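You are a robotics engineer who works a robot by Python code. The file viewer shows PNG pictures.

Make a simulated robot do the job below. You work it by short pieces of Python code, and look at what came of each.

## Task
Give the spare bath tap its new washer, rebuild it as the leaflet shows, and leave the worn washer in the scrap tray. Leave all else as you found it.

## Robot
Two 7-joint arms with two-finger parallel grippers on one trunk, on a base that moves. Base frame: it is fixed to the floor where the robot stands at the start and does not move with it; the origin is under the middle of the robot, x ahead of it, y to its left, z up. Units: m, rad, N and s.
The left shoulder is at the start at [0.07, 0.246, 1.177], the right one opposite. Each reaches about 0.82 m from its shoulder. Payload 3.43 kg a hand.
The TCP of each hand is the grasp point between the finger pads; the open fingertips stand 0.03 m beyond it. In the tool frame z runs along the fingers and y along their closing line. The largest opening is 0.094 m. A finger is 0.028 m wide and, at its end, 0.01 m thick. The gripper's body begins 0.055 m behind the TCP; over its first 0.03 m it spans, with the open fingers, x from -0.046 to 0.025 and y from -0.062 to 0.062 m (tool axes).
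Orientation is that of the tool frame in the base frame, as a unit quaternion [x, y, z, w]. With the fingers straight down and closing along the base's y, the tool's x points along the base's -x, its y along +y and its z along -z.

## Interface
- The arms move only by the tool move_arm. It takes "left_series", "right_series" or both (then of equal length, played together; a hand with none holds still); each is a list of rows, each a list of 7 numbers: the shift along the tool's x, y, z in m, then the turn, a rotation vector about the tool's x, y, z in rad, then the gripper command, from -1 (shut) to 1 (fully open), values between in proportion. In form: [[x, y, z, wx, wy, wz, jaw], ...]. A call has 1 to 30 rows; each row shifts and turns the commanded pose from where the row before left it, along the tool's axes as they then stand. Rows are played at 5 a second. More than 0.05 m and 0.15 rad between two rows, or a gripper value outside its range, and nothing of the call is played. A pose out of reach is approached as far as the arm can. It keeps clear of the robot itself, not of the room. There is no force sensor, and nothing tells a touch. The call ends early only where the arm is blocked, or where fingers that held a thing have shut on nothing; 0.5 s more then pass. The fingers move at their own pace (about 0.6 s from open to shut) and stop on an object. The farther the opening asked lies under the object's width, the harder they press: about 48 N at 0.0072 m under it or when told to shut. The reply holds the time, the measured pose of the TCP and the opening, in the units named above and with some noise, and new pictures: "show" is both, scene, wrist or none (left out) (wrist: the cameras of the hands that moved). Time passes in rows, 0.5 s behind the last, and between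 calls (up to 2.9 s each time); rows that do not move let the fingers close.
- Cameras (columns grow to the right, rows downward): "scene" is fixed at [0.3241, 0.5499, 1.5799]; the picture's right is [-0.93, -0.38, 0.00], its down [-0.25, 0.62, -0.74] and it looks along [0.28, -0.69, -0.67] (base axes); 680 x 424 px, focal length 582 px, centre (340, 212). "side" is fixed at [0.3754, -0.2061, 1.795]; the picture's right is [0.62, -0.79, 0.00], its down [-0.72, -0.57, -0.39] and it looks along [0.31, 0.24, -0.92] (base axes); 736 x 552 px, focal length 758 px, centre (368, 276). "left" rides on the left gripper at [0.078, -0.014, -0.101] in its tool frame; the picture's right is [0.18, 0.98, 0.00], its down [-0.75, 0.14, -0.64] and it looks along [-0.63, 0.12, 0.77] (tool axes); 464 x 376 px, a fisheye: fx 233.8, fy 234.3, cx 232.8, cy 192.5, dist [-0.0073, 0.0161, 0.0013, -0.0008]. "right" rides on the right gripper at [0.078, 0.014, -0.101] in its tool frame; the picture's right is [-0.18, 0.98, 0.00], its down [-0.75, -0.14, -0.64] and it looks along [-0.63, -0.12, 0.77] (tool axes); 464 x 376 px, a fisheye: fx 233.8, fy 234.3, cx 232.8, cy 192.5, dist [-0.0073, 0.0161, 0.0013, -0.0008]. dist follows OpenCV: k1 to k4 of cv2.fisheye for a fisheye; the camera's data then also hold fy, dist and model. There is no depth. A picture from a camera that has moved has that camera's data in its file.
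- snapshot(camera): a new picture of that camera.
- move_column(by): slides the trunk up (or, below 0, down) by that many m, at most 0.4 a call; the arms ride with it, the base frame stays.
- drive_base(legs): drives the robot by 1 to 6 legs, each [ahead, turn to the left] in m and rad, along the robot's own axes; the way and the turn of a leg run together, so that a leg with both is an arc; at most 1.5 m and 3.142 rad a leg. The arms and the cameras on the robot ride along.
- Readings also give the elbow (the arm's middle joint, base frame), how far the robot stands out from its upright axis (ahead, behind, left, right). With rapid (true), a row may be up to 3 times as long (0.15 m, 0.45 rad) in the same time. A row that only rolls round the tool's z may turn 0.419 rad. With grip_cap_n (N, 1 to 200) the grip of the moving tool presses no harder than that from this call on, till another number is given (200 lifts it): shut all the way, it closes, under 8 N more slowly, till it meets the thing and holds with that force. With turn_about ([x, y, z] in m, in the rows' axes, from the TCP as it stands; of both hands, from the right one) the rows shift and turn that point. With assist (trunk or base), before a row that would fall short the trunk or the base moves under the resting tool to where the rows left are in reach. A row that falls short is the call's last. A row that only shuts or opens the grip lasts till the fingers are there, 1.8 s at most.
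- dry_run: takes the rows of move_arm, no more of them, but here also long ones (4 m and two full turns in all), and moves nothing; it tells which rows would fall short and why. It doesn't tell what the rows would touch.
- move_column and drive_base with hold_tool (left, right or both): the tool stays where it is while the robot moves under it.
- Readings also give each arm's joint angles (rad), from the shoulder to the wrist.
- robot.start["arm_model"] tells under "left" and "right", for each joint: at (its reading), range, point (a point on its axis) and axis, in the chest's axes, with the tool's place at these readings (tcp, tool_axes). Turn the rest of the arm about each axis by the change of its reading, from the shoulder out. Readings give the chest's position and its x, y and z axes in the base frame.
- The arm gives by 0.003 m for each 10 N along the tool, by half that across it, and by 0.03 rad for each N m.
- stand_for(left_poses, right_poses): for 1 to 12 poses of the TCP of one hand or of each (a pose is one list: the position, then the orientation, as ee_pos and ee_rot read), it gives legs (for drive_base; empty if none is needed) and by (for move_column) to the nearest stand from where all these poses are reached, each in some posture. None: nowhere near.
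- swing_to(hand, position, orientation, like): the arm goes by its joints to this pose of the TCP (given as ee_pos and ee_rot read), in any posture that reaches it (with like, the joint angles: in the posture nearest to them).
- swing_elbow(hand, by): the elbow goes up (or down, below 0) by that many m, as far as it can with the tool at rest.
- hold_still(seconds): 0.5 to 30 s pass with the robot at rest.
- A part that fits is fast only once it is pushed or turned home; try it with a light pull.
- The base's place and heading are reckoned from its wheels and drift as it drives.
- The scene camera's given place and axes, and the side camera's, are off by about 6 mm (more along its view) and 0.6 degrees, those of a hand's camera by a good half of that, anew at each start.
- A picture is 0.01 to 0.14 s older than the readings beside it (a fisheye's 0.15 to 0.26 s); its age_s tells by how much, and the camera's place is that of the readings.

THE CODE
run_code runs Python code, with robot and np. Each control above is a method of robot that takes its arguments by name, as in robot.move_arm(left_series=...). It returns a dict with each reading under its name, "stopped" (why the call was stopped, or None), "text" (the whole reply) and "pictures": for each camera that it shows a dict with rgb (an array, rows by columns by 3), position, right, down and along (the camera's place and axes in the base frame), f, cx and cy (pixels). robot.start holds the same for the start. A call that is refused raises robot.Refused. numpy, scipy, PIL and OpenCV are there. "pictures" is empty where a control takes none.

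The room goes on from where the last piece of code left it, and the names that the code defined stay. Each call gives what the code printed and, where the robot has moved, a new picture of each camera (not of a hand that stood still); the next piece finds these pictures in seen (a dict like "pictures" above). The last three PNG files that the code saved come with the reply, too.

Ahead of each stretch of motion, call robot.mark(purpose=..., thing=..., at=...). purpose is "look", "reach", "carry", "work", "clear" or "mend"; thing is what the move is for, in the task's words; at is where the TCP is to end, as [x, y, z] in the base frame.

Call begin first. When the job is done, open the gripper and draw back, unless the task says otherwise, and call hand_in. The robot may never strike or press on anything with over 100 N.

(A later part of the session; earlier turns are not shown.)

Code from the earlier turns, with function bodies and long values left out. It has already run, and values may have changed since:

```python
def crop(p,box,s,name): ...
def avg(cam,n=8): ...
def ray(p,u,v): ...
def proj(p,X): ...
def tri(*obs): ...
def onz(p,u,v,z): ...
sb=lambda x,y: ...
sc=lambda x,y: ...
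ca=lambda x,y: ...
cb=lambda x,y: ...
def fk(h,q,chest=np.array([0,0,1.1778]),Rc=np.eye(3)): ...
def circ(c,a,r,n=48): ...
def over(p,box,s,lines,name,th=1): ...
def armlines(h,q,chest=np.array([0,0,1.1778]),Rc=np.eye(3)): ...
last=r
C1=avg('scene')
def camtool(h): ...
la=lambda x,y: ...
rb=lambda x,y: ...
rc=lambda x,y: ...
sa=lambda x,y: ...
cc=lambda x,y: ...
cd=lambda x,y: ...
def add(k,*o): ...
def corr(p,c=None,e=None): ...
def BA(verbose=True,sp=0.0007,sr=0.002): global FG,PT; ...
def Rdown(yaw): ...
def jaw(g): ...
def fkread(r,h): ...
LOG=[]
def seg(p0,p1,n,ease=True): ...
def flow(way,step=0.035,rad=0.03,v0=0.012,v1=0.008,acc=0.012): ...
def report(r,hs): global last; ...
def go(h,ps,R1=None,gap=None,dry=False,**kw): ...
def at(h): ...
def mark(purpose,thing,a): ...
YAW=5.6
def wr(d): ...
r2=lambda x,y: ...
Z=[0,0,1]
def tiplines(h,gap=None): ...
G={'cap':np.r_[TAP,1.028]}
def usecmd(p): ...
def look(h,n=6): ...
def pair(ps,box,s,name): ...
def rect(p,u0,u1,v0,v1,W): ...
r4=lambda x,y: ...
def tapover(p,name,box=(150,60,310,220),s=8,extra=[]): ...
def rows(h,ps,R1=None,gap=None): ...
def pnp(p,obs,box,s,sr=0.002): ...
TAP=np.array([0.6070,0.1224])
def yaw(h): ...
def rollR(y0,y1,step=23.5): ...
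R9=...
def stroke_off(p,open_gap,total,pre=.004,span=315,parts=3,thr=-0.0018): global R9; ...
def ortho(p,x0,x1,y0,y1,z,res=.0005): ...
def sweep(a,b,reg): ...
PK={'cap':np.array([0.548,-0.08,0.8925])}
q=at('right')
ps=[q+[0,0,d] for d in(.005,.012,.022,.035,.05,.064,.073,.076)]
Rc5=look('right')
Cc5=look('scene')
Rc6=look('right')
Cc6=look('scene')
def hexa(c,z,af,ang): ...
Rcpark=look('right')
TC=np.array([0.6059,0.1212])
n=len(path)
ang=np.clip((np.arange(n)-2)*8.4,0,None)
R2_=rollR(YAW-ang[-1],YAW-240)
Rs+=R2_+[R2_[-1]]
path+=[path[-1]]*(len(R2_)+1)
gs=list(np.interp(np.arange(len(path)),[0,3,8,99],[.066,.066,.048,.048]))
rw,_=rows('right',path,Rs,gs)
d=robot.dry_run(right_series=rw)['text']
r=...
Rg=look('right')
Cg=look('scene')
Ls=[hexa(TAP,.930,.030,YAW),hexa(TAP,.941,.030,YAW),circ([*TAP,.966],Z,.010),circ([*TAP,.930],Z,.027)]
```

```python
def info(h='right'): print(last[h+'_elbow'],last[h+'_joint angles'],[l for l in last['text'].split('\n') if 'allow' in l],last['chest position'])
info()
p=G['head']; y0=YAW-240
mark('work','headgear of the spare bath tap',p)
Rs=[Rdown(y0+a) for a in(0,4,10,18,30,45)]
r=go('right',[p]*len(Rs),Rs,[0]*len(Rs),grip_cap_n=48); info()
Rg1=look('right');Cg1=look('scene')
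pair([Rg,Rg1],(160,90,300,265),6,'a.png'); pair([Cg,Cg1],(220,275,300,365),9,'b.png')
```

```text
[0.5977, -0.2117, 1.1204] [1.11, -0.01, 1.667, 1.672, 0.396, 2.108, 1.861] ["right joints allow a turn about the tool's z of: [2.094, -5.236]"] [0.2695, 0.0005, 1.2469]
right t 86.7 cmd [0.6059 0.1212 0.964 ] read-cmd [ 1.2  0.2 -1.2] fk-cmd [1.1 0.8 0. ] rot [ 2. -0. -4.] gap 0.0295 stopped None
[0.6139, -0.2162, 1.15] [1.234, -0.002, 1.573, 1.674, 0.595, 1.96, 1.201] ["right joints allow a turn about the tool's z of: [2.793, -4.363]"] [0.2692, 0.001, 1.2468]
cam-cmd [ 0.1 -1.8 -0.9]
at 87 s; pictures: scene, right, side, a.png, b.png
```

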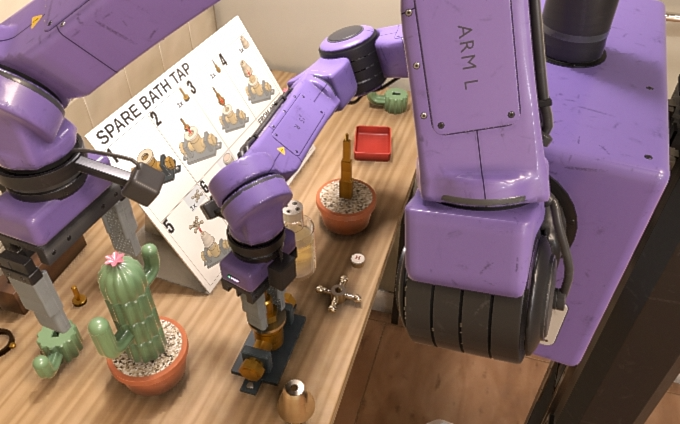

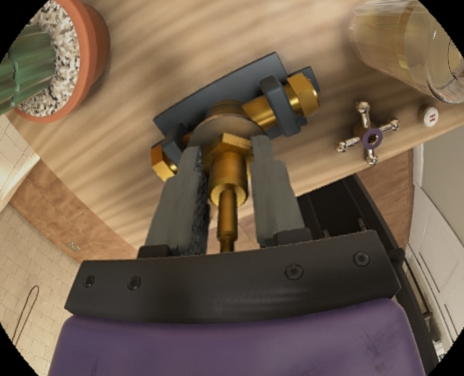

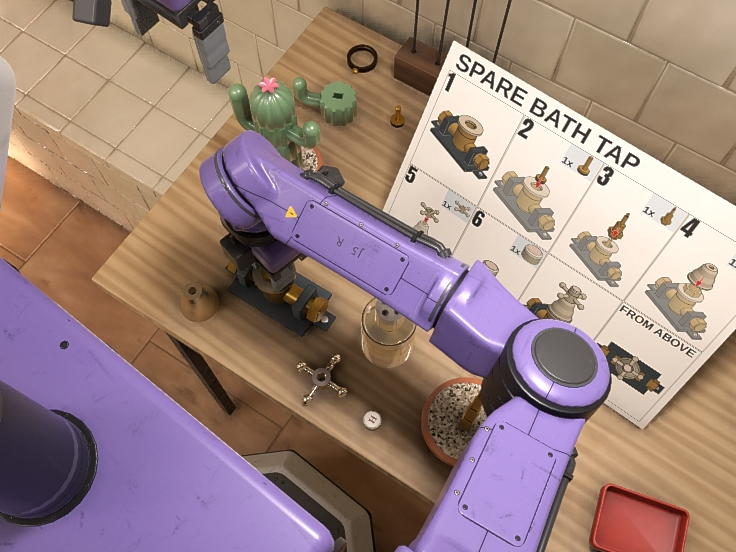

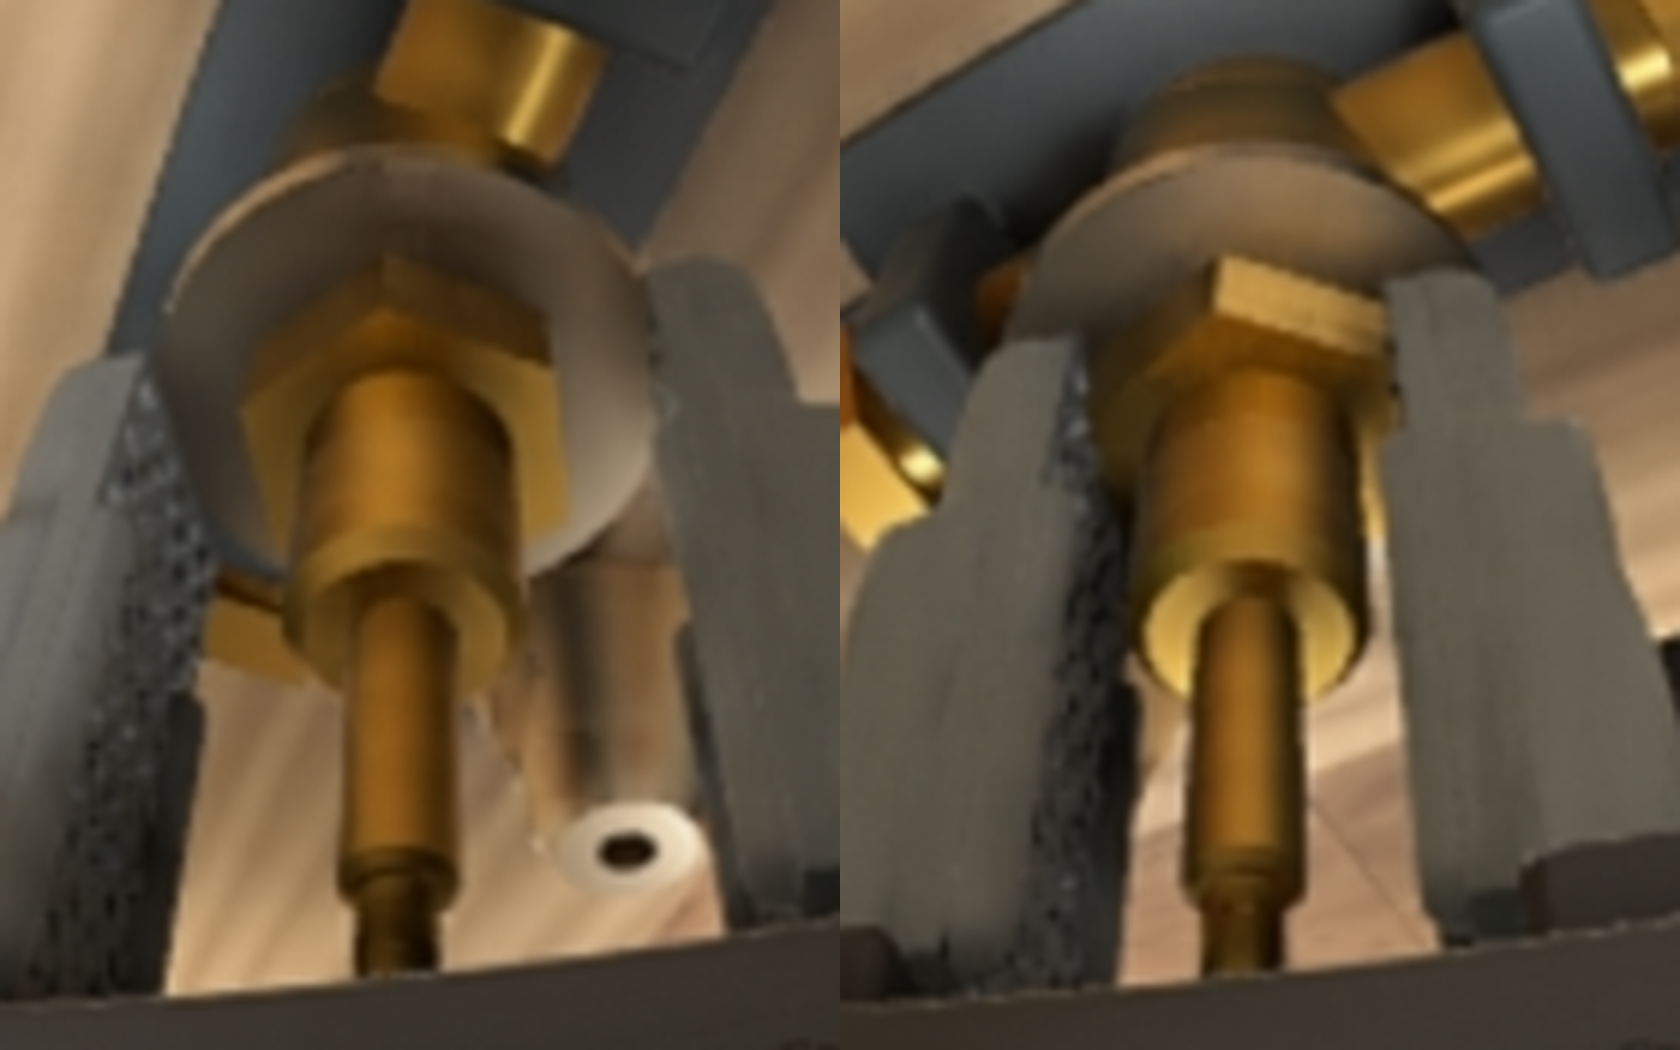

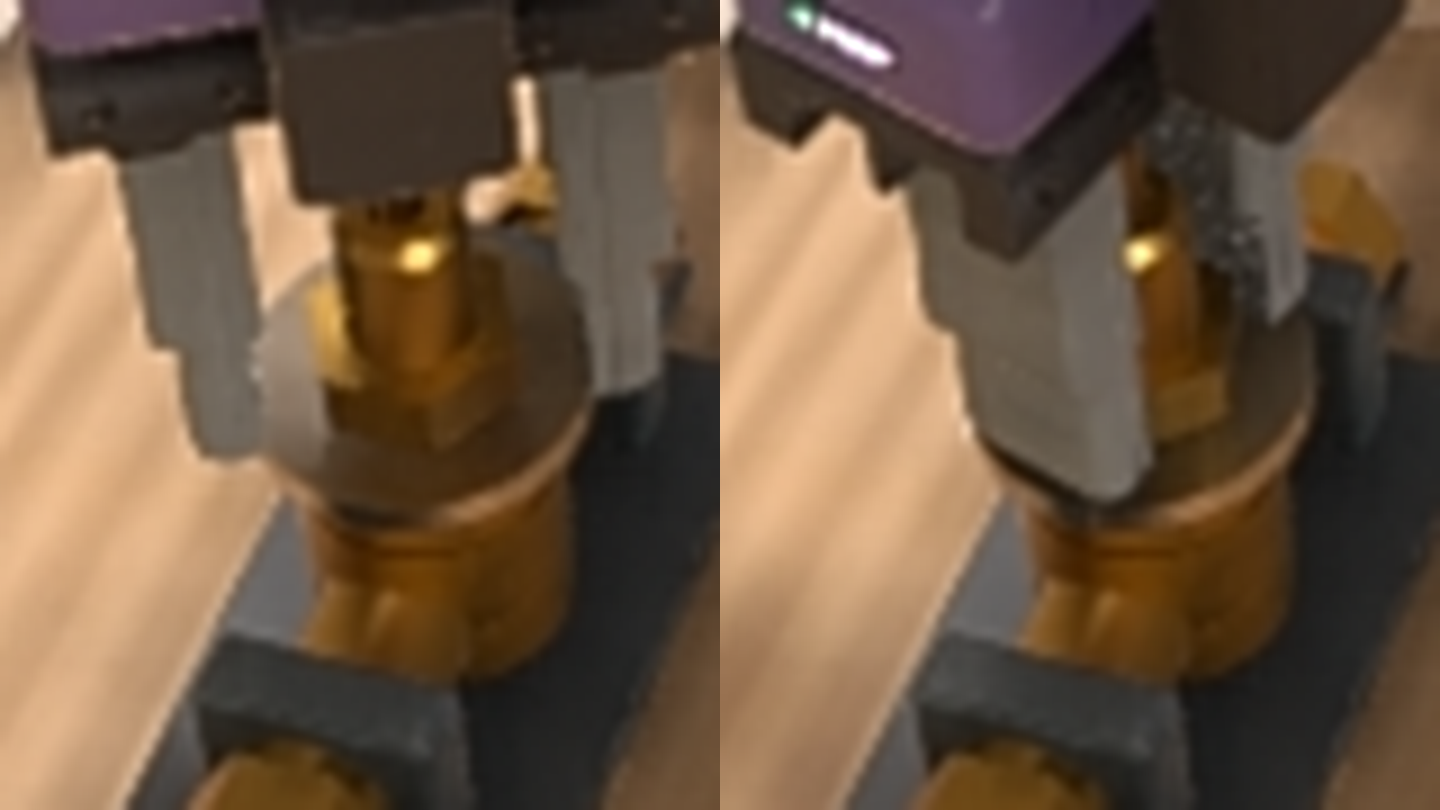

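```python
for h,r_,cm in LOG[5:]: print(r_['time'],cm[0].round(3),r_['right_elbow'],r_['right_joint angles'][-1])
pair([C1,Cg1],(270,120,390,280),6,'a.png')
```

```text
15.4 [0.607 0.122 1.029] [0.5992, -0.1823, 1.3607] -1.969
17.0 [0.607 0.122 1.033] [0.6037, -0.185, 1.3594] -2.752
21.2 [0.607 0.122 1.028] [0.5592, -0.1465, 1.4139] 2.67
23.7 [0.607 0.122 1.032] [0.5824, -0.1706, 1.3877] 0.89
25.2 [0.607 0.122 1.032] [0.5978, -0.1792, 1.3686] -0.93
26.8 [0.607 0.122 1.032] [0.6006, -0.1847, 1.3577] -2.751
31.0 [0.607 0.122 1.028] [0.5645, -0.1528, 1.4076] 2.679
33.5 [0.607 0.122 1.033] [0.5876, -0.1692, 1.3795] 0.899
35.0 [0.607 0.122 1.033] [0.5966, -0.1799, 1.3605] -0.922
36.6 [0.607 0.122 1.033] [0.6018, -0.183, 1.3587] -2.742
40.6 [0.607 0.122 1.028] [0.5706, -0.1559, 1.4038] 2.707
44.9 [0.607 0.122 1.033] [0.6041, -0.1839, 1.3578] -2.745
48.8 [0.607 0.122 1.029] [0.574, -0.1607, 1.396] 2.702
53.1 [0.607 0.122 1.034] [0.6037, -0.1884, 1.3588] -2.756
56.2 [ 0.548 -0.08   0.892] [0.6129, -0.3134, 1.3152] -1.534
57.2 [ 0.548 -0.08   0.888] [0.6154, -0.3121, 1.3144] -1.531
58.0 [ 0.548 -0.08   0.892] [0.6147, -0.3151, 1.3117] -1.531
61.1 [0.607 0.122 1.01 ] [0.6027, -0.1795, 1.348] -1.946
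62.3 [0.605 0.122 1.009] [0.6031, -0.1761, 1.3491] -1.937
63.4 [0.605 0.122 1.017] [0.603, -0.1829, 1.3521] -1.948
64.6 [0.605 0.122 1.041] [0.5997, -0.1829, 1.3657] -1.972
67.3 [0.545 0.002 0.893] [0.6221, -0.2321, 1.3112] -1.494
67.9 [0.545 0.002 0.892] [0.6257, -0.2342, 1.3111] -1.492
71.0 [0.606 0.123 0.96 ] [0.6115, -0.1639, 1.3203] -1.88
72.1 [0.606 0.121 0.962] [0.6138, -0.166, 1.3185] -1.88
72.8 [0.606 0.121 0.966] [0.6088, -0.1693, 1.3234] -1.881
74.2 [0.606 0.121 0.964] [0.609, -0.1684, 1.3265] -2.662
75.1 [0.606 0.121 0.972] [0.611, -0.1714, 1.3271] -2.667
77.1 [0.606 0.121 1.048] [0.5995, -0.1911, 1.3721] -1.979
79.4 [0.528 0.195 0.894] [0.5931, -0.1139, 1.2048] -1.77
80.1 [0.528 0.195 0.895] [0.5954, -0.1127, 1.2067] -1.77
84.7 [0.606 0.121 0.964] [0.5977, -0.2117, 1.1204] 1.861
86.7 [0.606 0.121 0.964] [0.6139, -0.2162, 1.15] 1.201
at 87 s; pictures: a.png
```

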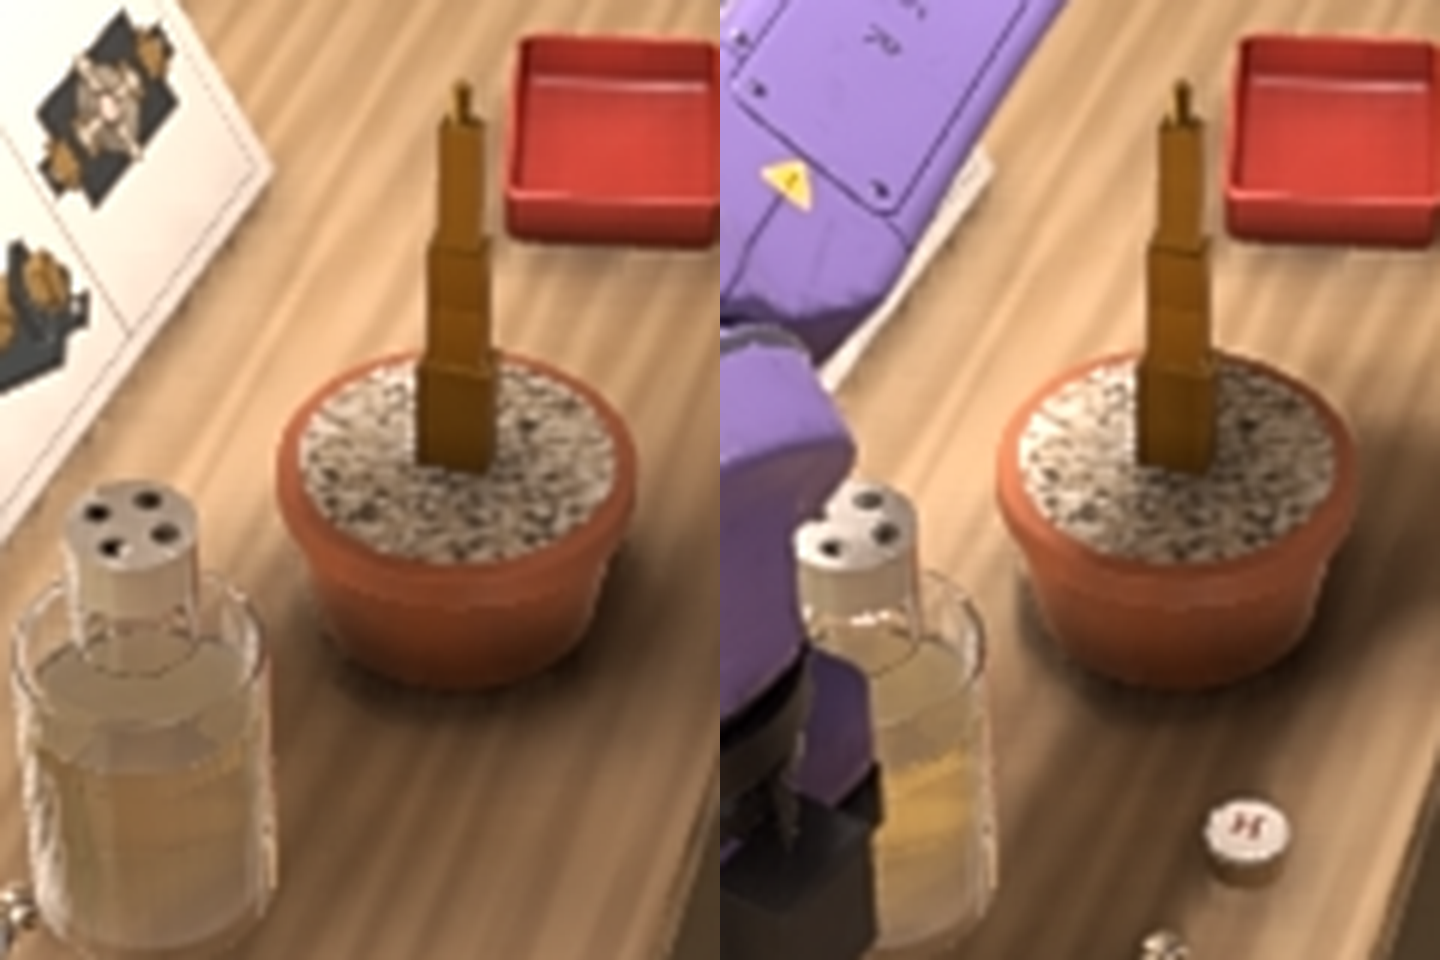

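```python
r=robot.swing_elbow(hand='right',by=0.16); report(r,['right']); info()
y=y0+45
Rs=[Rdown(y+8)]+rollR(y+8,YAW+45); r=go('right',[p+[0,0,.005]]*len(Rs),Rs); info()
Rg2=look('right');Cg2=look('scene')
pair([Rg1,Rg2],(160,90,300,265),6,'a.png'); pair([Cg1,Cg2],(220,275,300,365),9,'b.png')
```

```text
right t 88.2 cmd [0.6059 0.1212 0.964 ] read-cmd [ 1.3  0.1 -1.3] fk-cmd [ 0.7  0.3 -1. ] rot [ 4.  2. -4.] gap 0.0295 stopped None
[0.614, -0.1742, 1.3094] [1.833, -0.143, 1.115, 1.674, 1.468, 1.251, 1.515] [] [0.2692, 0.0009, 1.2473]
right t 90.9 cmd [0.6059 0.1212 0.969 ] read-cmd [ 1.6  1.2 -3.6] fk-cmd [ 2.  -0.2 -5.4] rot [ 1. -6.  1.] gap 0.0295 stopped None
[0.6102, -0.1717, 1.318] [1.881, -0.164, 1.089, 1.681, 1.524, 1.206, -2.662] ["right joints allow a turn about the tool's z of: [5.585, -0.175]"] [0.2714, 0.0005, 1.2465]
cam-cmd [ 1.6  1.4 -4.6]
at 91 s; pictures: scene, right, side, a.png, b.png
```

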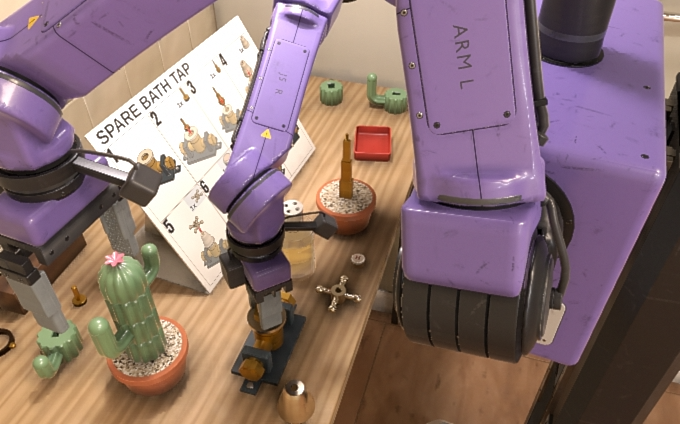

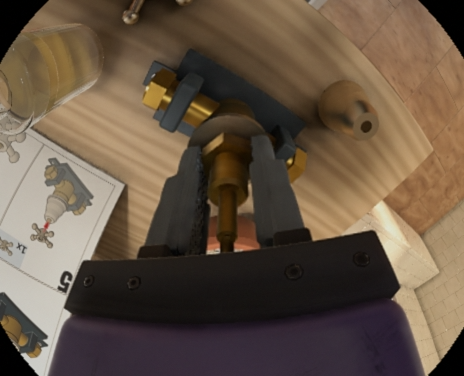

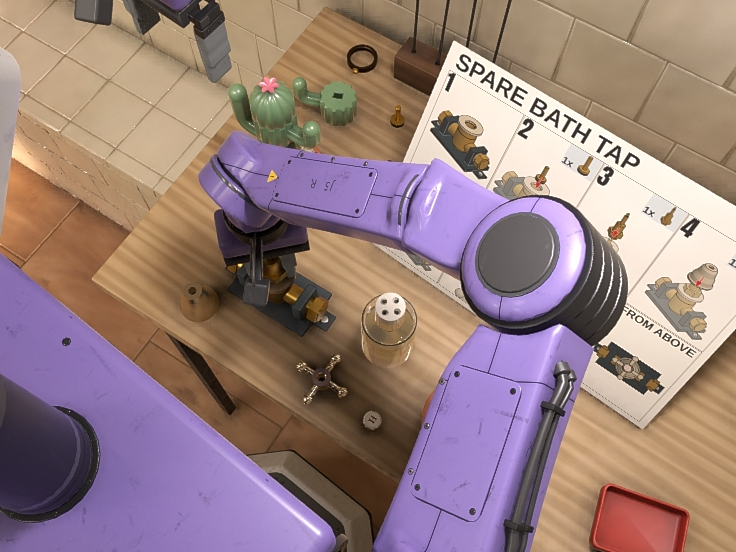

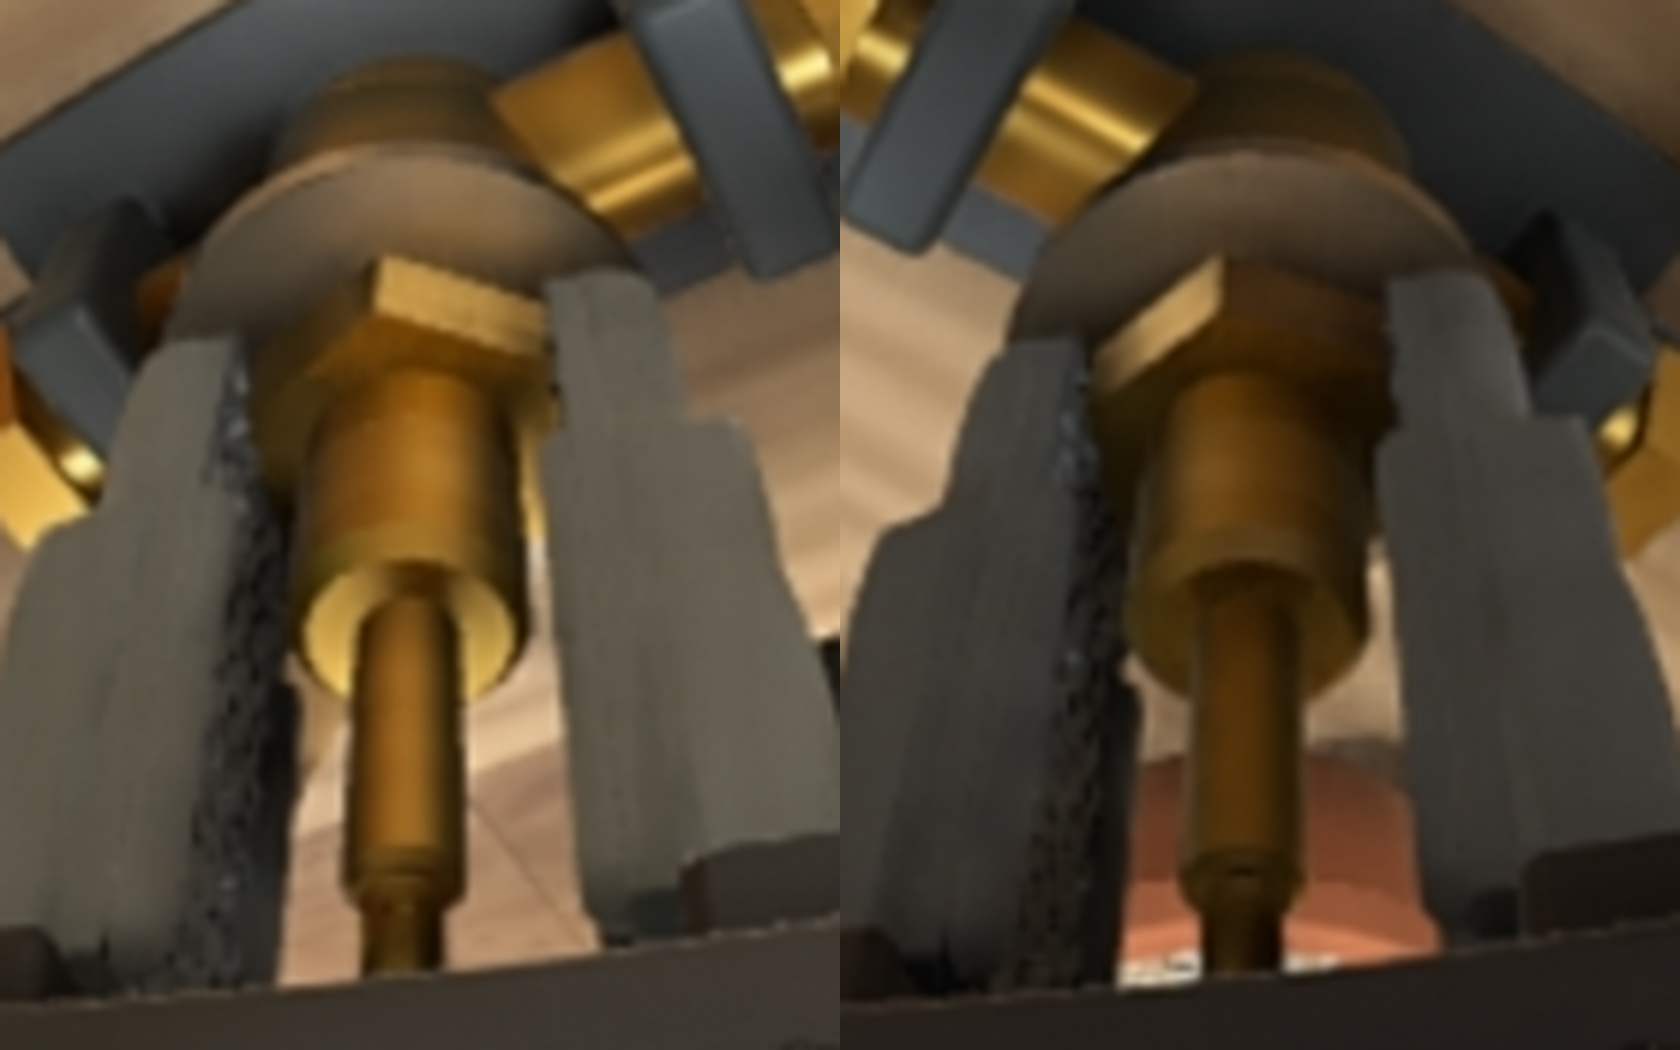

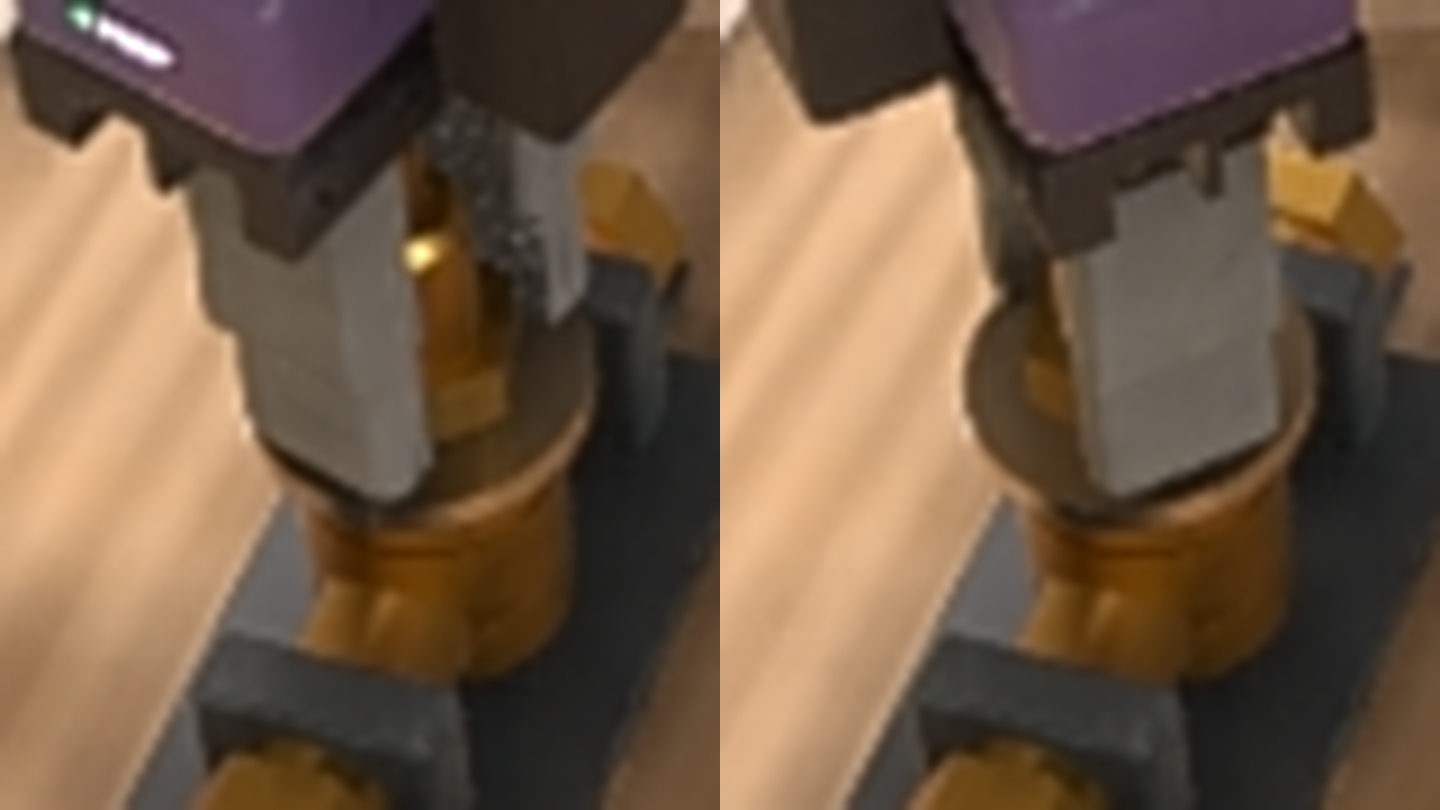

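```python
p=G['head']+[0,0,.001]; Rprev=Rg2
pics,y=stroke_off(p,0.047,285,pre=.006,span=300,parts=1,thr=-0.0025); info()
Cg3=look('scene')
pair([Rprev]+pics,(160,90,300,265),6,'a.png'); pair([Cg2,Cg3],(220,275,300,365),9,'b.png')
```

```text
right t 94.7 cmd [0.6059 0.1212 0.965 ] read-cmd [ 0.3 -0.7 -1. ] fk-cmd [ 0.4 -0.6 -1.3] rot [ 5. -3. -1.] gap 0.0473 stopped None
right t 98.6 cmd [0.6059 0.1212 0.971 ] read-cmd [ 2.   0.8 -5. ] fk-cmd [ 1.9  1.  -5.9] rot [-3. -4. -3.] gap 0.0292 stopped None
cam-cmd [ 1.   0.4 -6.6]
turned 585.0 yaw 50.599999999999994 dz -0.0058
[0.6103, -0.1714, 1.3225] [1.89, -0.169, 1.084, 1.679, 1.539, 1.203, -2.665] ["right joints allow a turn about the tool's z of: [6.283, -0.175]"] [0.271, 0.0021, 1.2472]
at 99 s; pictures: scene, side, a.png, b.png
```

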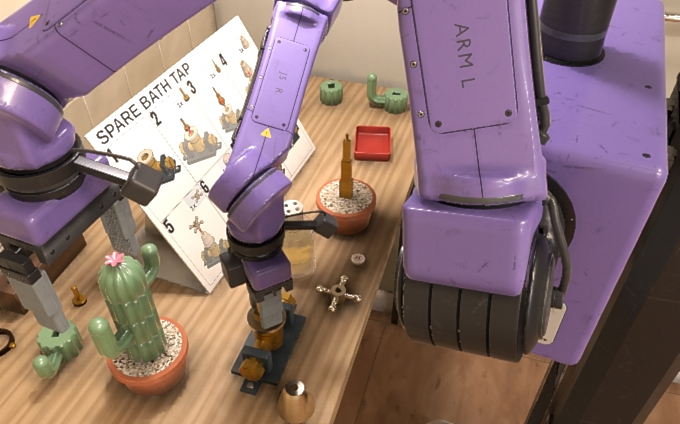

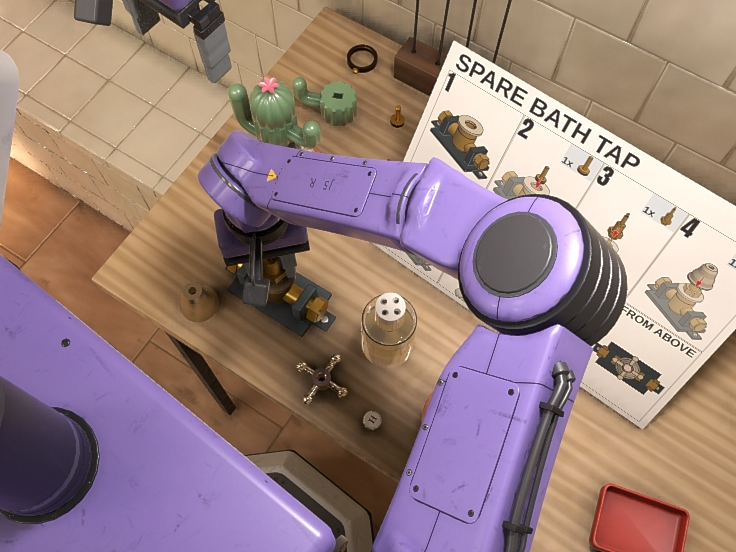

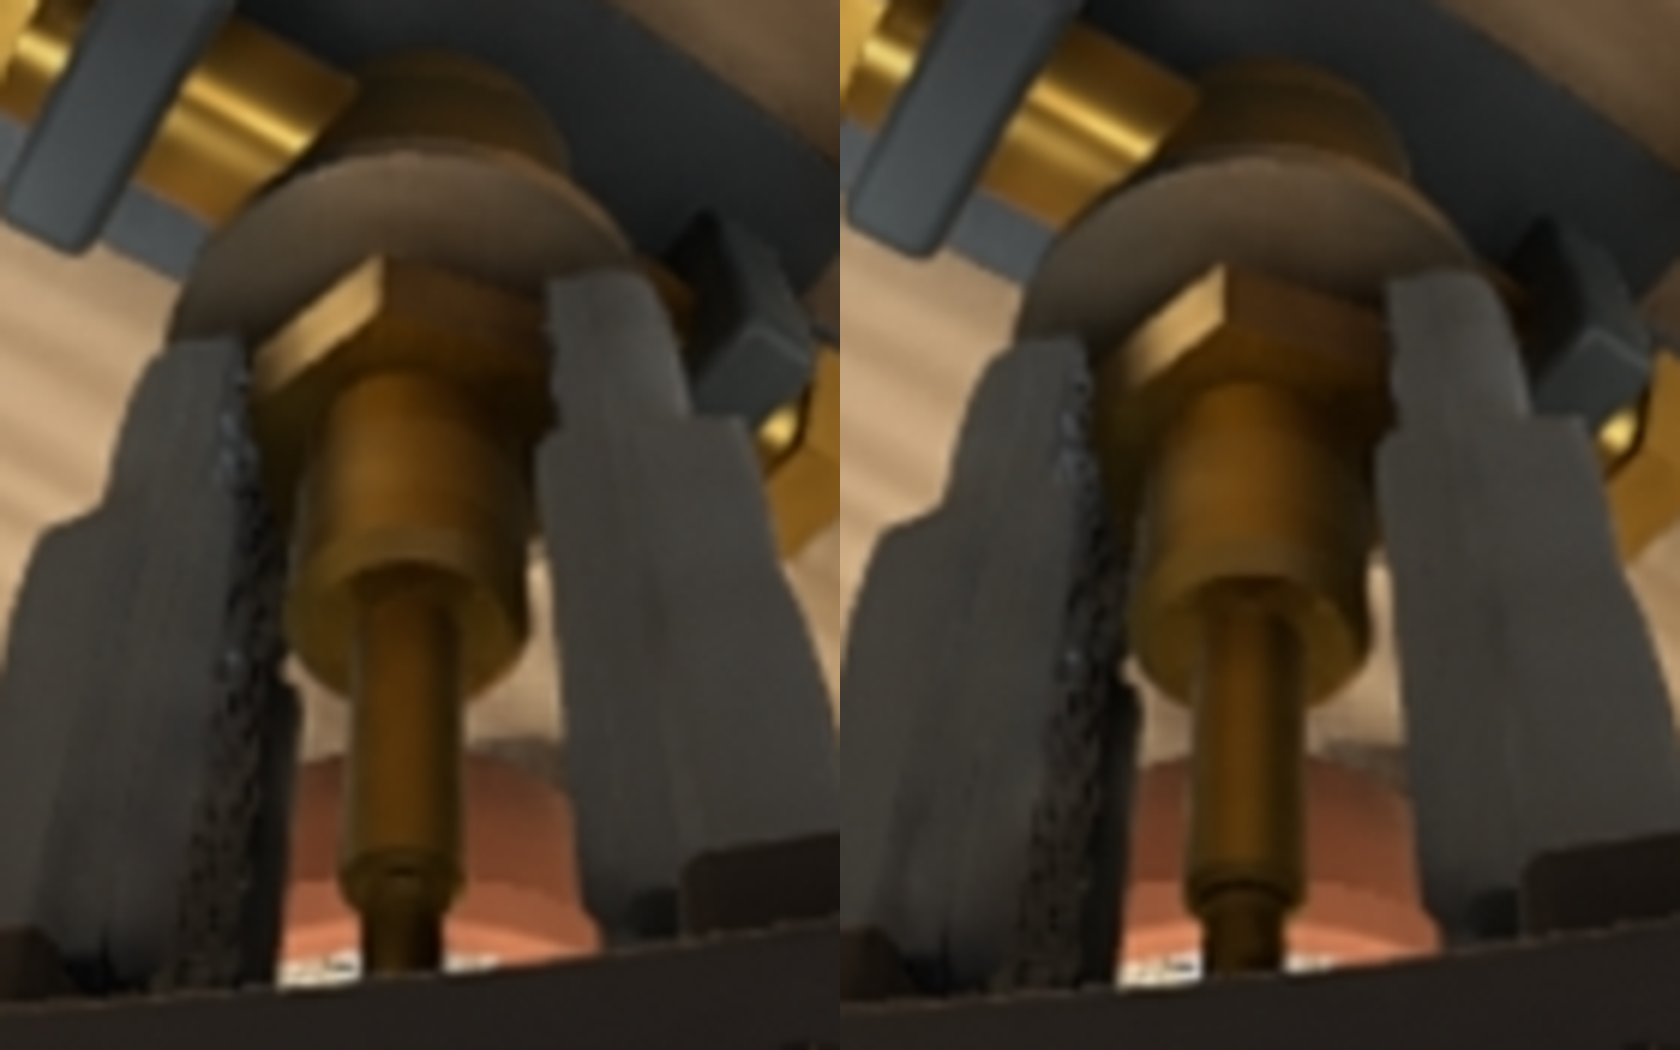

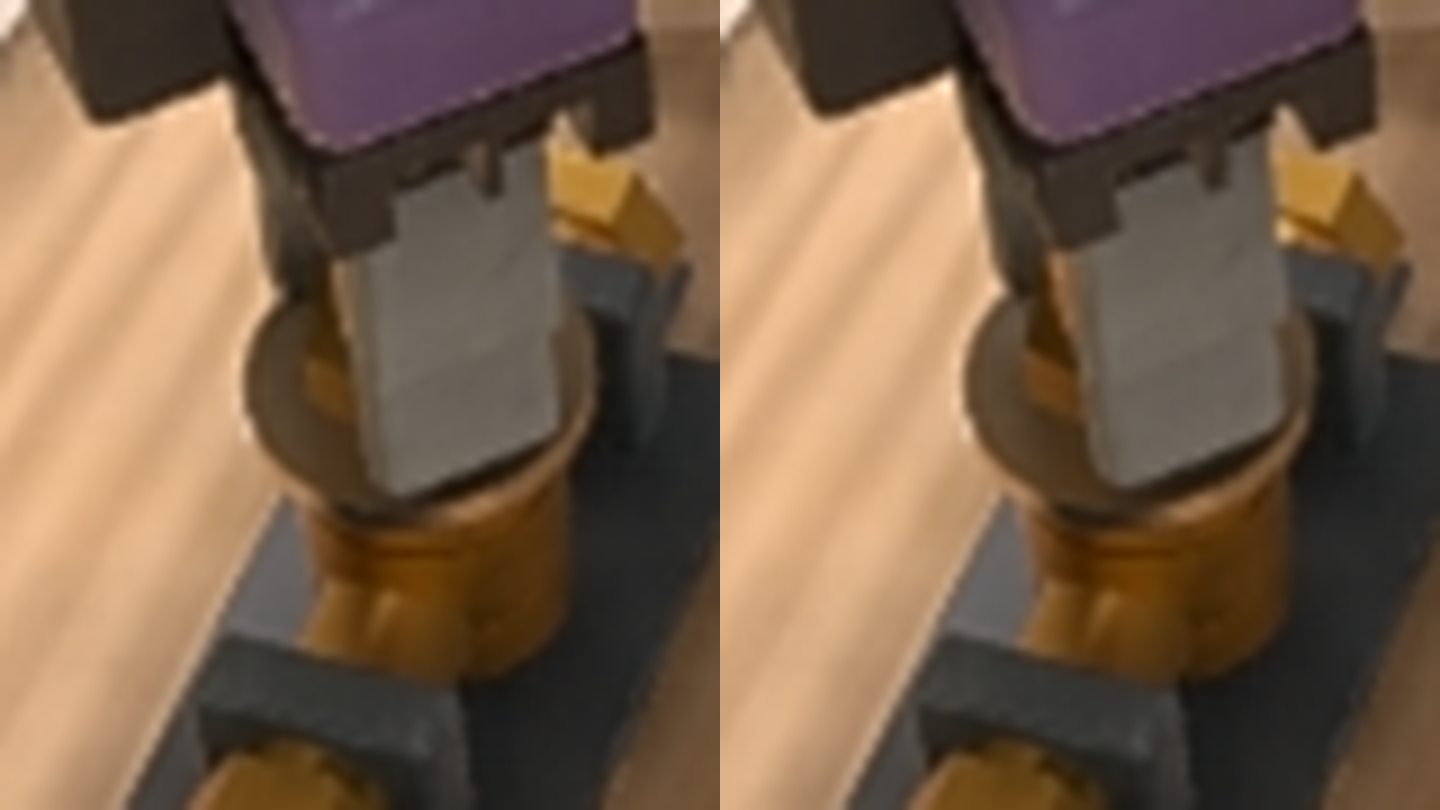

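```python
tot=585; Rprev=R9
for k in range(2):
    p=p+[0,0,.001]
    pics,y=stroke_off(p,0.047,tot,pre=.006,span=300,parts=1,thr=-0.0025); info(); tot+=300
    dz=(last['right_ee_pos'][2]-at('right')[2]+R9['raw']['position'][2]-R9['position'][2])/2
    if dz>-0.003 or last['stopped'] or last['right_elbow'][2]<1.2: break
Cg4=look('scene')
pair([Rprev]+pics,(160,90,300,265),6,'a.png'); pair([Cg3,Cg4],(220,275,300,365),9,'b.png')
```

```text
right t 102.3 cmd [0.6059 0.1212 0.966 ] read-cmd [ 1.3 -0.3 -0.5] fk-cmd [1.6 0.  0. ] rot [ 4. -5. -2.] gap 0.0471 stopped None
right t 106.2 cmd [0.6059 0.1212 0.972 ] read-cmd [ 1.3 -0.7 -5. ] fk-cmd [ 2.6 -0.9 -5.2] rot [-1. -3. -1.] gap 0.0294 stopped None
cam-cmd [ 0.3  1.3 -5.7]
turned 885.0 yaw 50.599999999999994 dz -0.0053
[0.6101, -0.1721, 1.3221] [1.881, -0.162, 1.094, 1.679, 1.524, 1.218, -2.672] ["right joints allow a turn about the tool's z of: [6.283, -0.175]"] [0.2715, 0.0, 1.2474]
right t 109.9 cmd [0.6059 0.1212 0.967 ] read-cmd [ 0.6 -0.3 -1.3] fk-cmd [ 1.  -0.4 -1. ] rot [ 2. -4.  0.] gap 0.0474 stopped None
right t 113.8 cmd [0.6059 0.1212 0.973 ] read-cmd [ 0.6 -0.2 -0.7] fk-cmd [ 1.4 -0.6 -1.3] rot [4. 2. 1.] gap 0.0294 stopped None
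cam-cmd [ 1.   0.8 -1.3]
turned 1185.0 yaw 50.599999999999994 dz -0.001
[0.6099, -0.175, 1.3262] [1.897, -0.155, 1.1, 1.686, 1.541, 1.216, -2.677] ["right joints allow a turn about the tool's z of: [6.283, -0.175]"] [0.2697, 0.0003, 1.246]
at 114 s; pictures: scene, right, side, a.png, b.png
```

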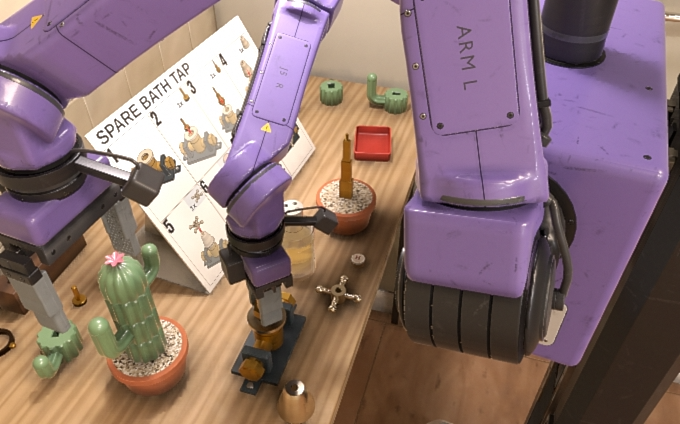

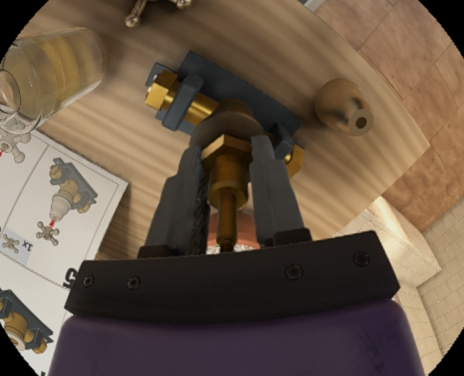

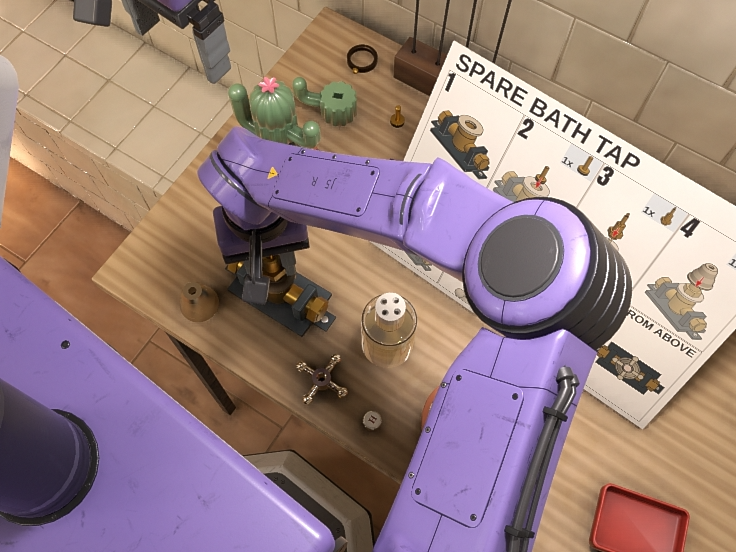

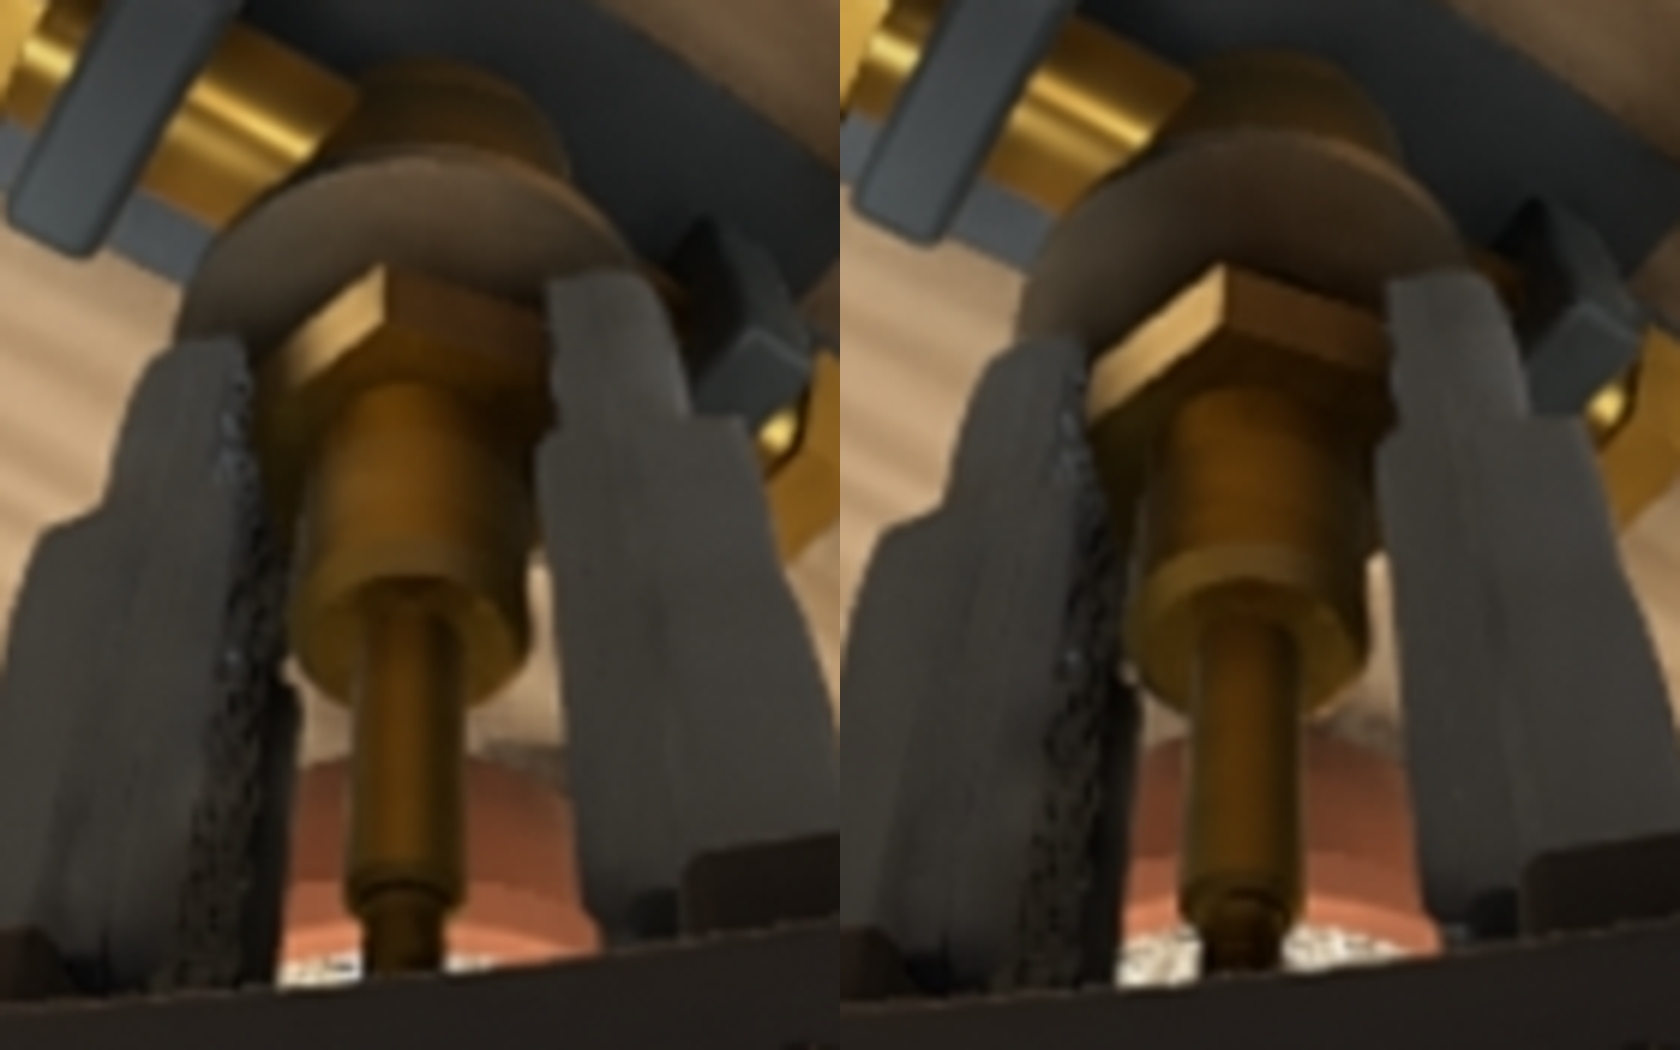

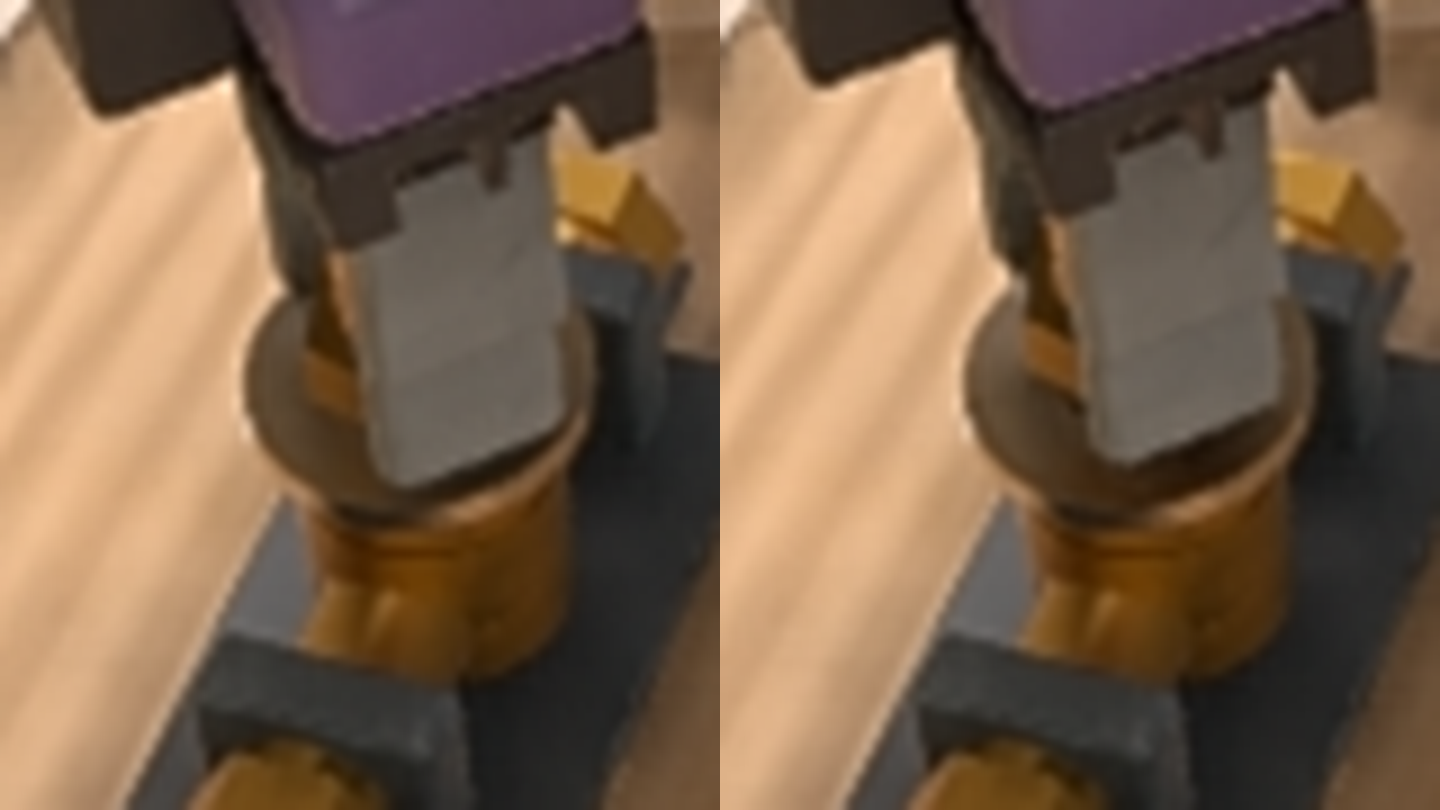

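```python
q=at('right'); Rgfree=R9
mark('carry','headgear of the spare bath tap',[.542,.10,.905])
ps=[q+[0,0,d] for d in(.005,.012,.02,.028,.036,.043,.047,.047)]; Rs=[Rdown(YAW+45-a) for a in(0,6,14,22,30,38,45,45)]
r=go('right',ps,Rs); Rg5=look('right'); Cg5=look('scene'); Sg5=look('side'); Lg5=avg('left'); Lg5['cam']='left'
Ls=[circ([*TAP,.930],Z,.027),circ([*TAP,.930],Z,.012)]
tapover(Rg5,'a.png',box=(150,60,310,260),s=6,extra=Ls); over(corr(Cg5),(225,255,305,345),13,Ls+tiplines('right'),'b.png'); over(corr(Lg5),(40,0,180,70),10,Ls+tiplines('right'),'c.png')
```

```text
right t 115.7 cmd [0.6059 0.1212 1.02  ] read-cmd [ 1.5  0.2 -1.2] fk-cmd [-0.6 -0.4 -0.7] rot [-2. -0.  2.] gap 0.0294 stopped None
cam-cmd [ 1.6  1.5 -2.3]
at 116 s; pictures: scene, right, side, a.png, b.png, c.png
```

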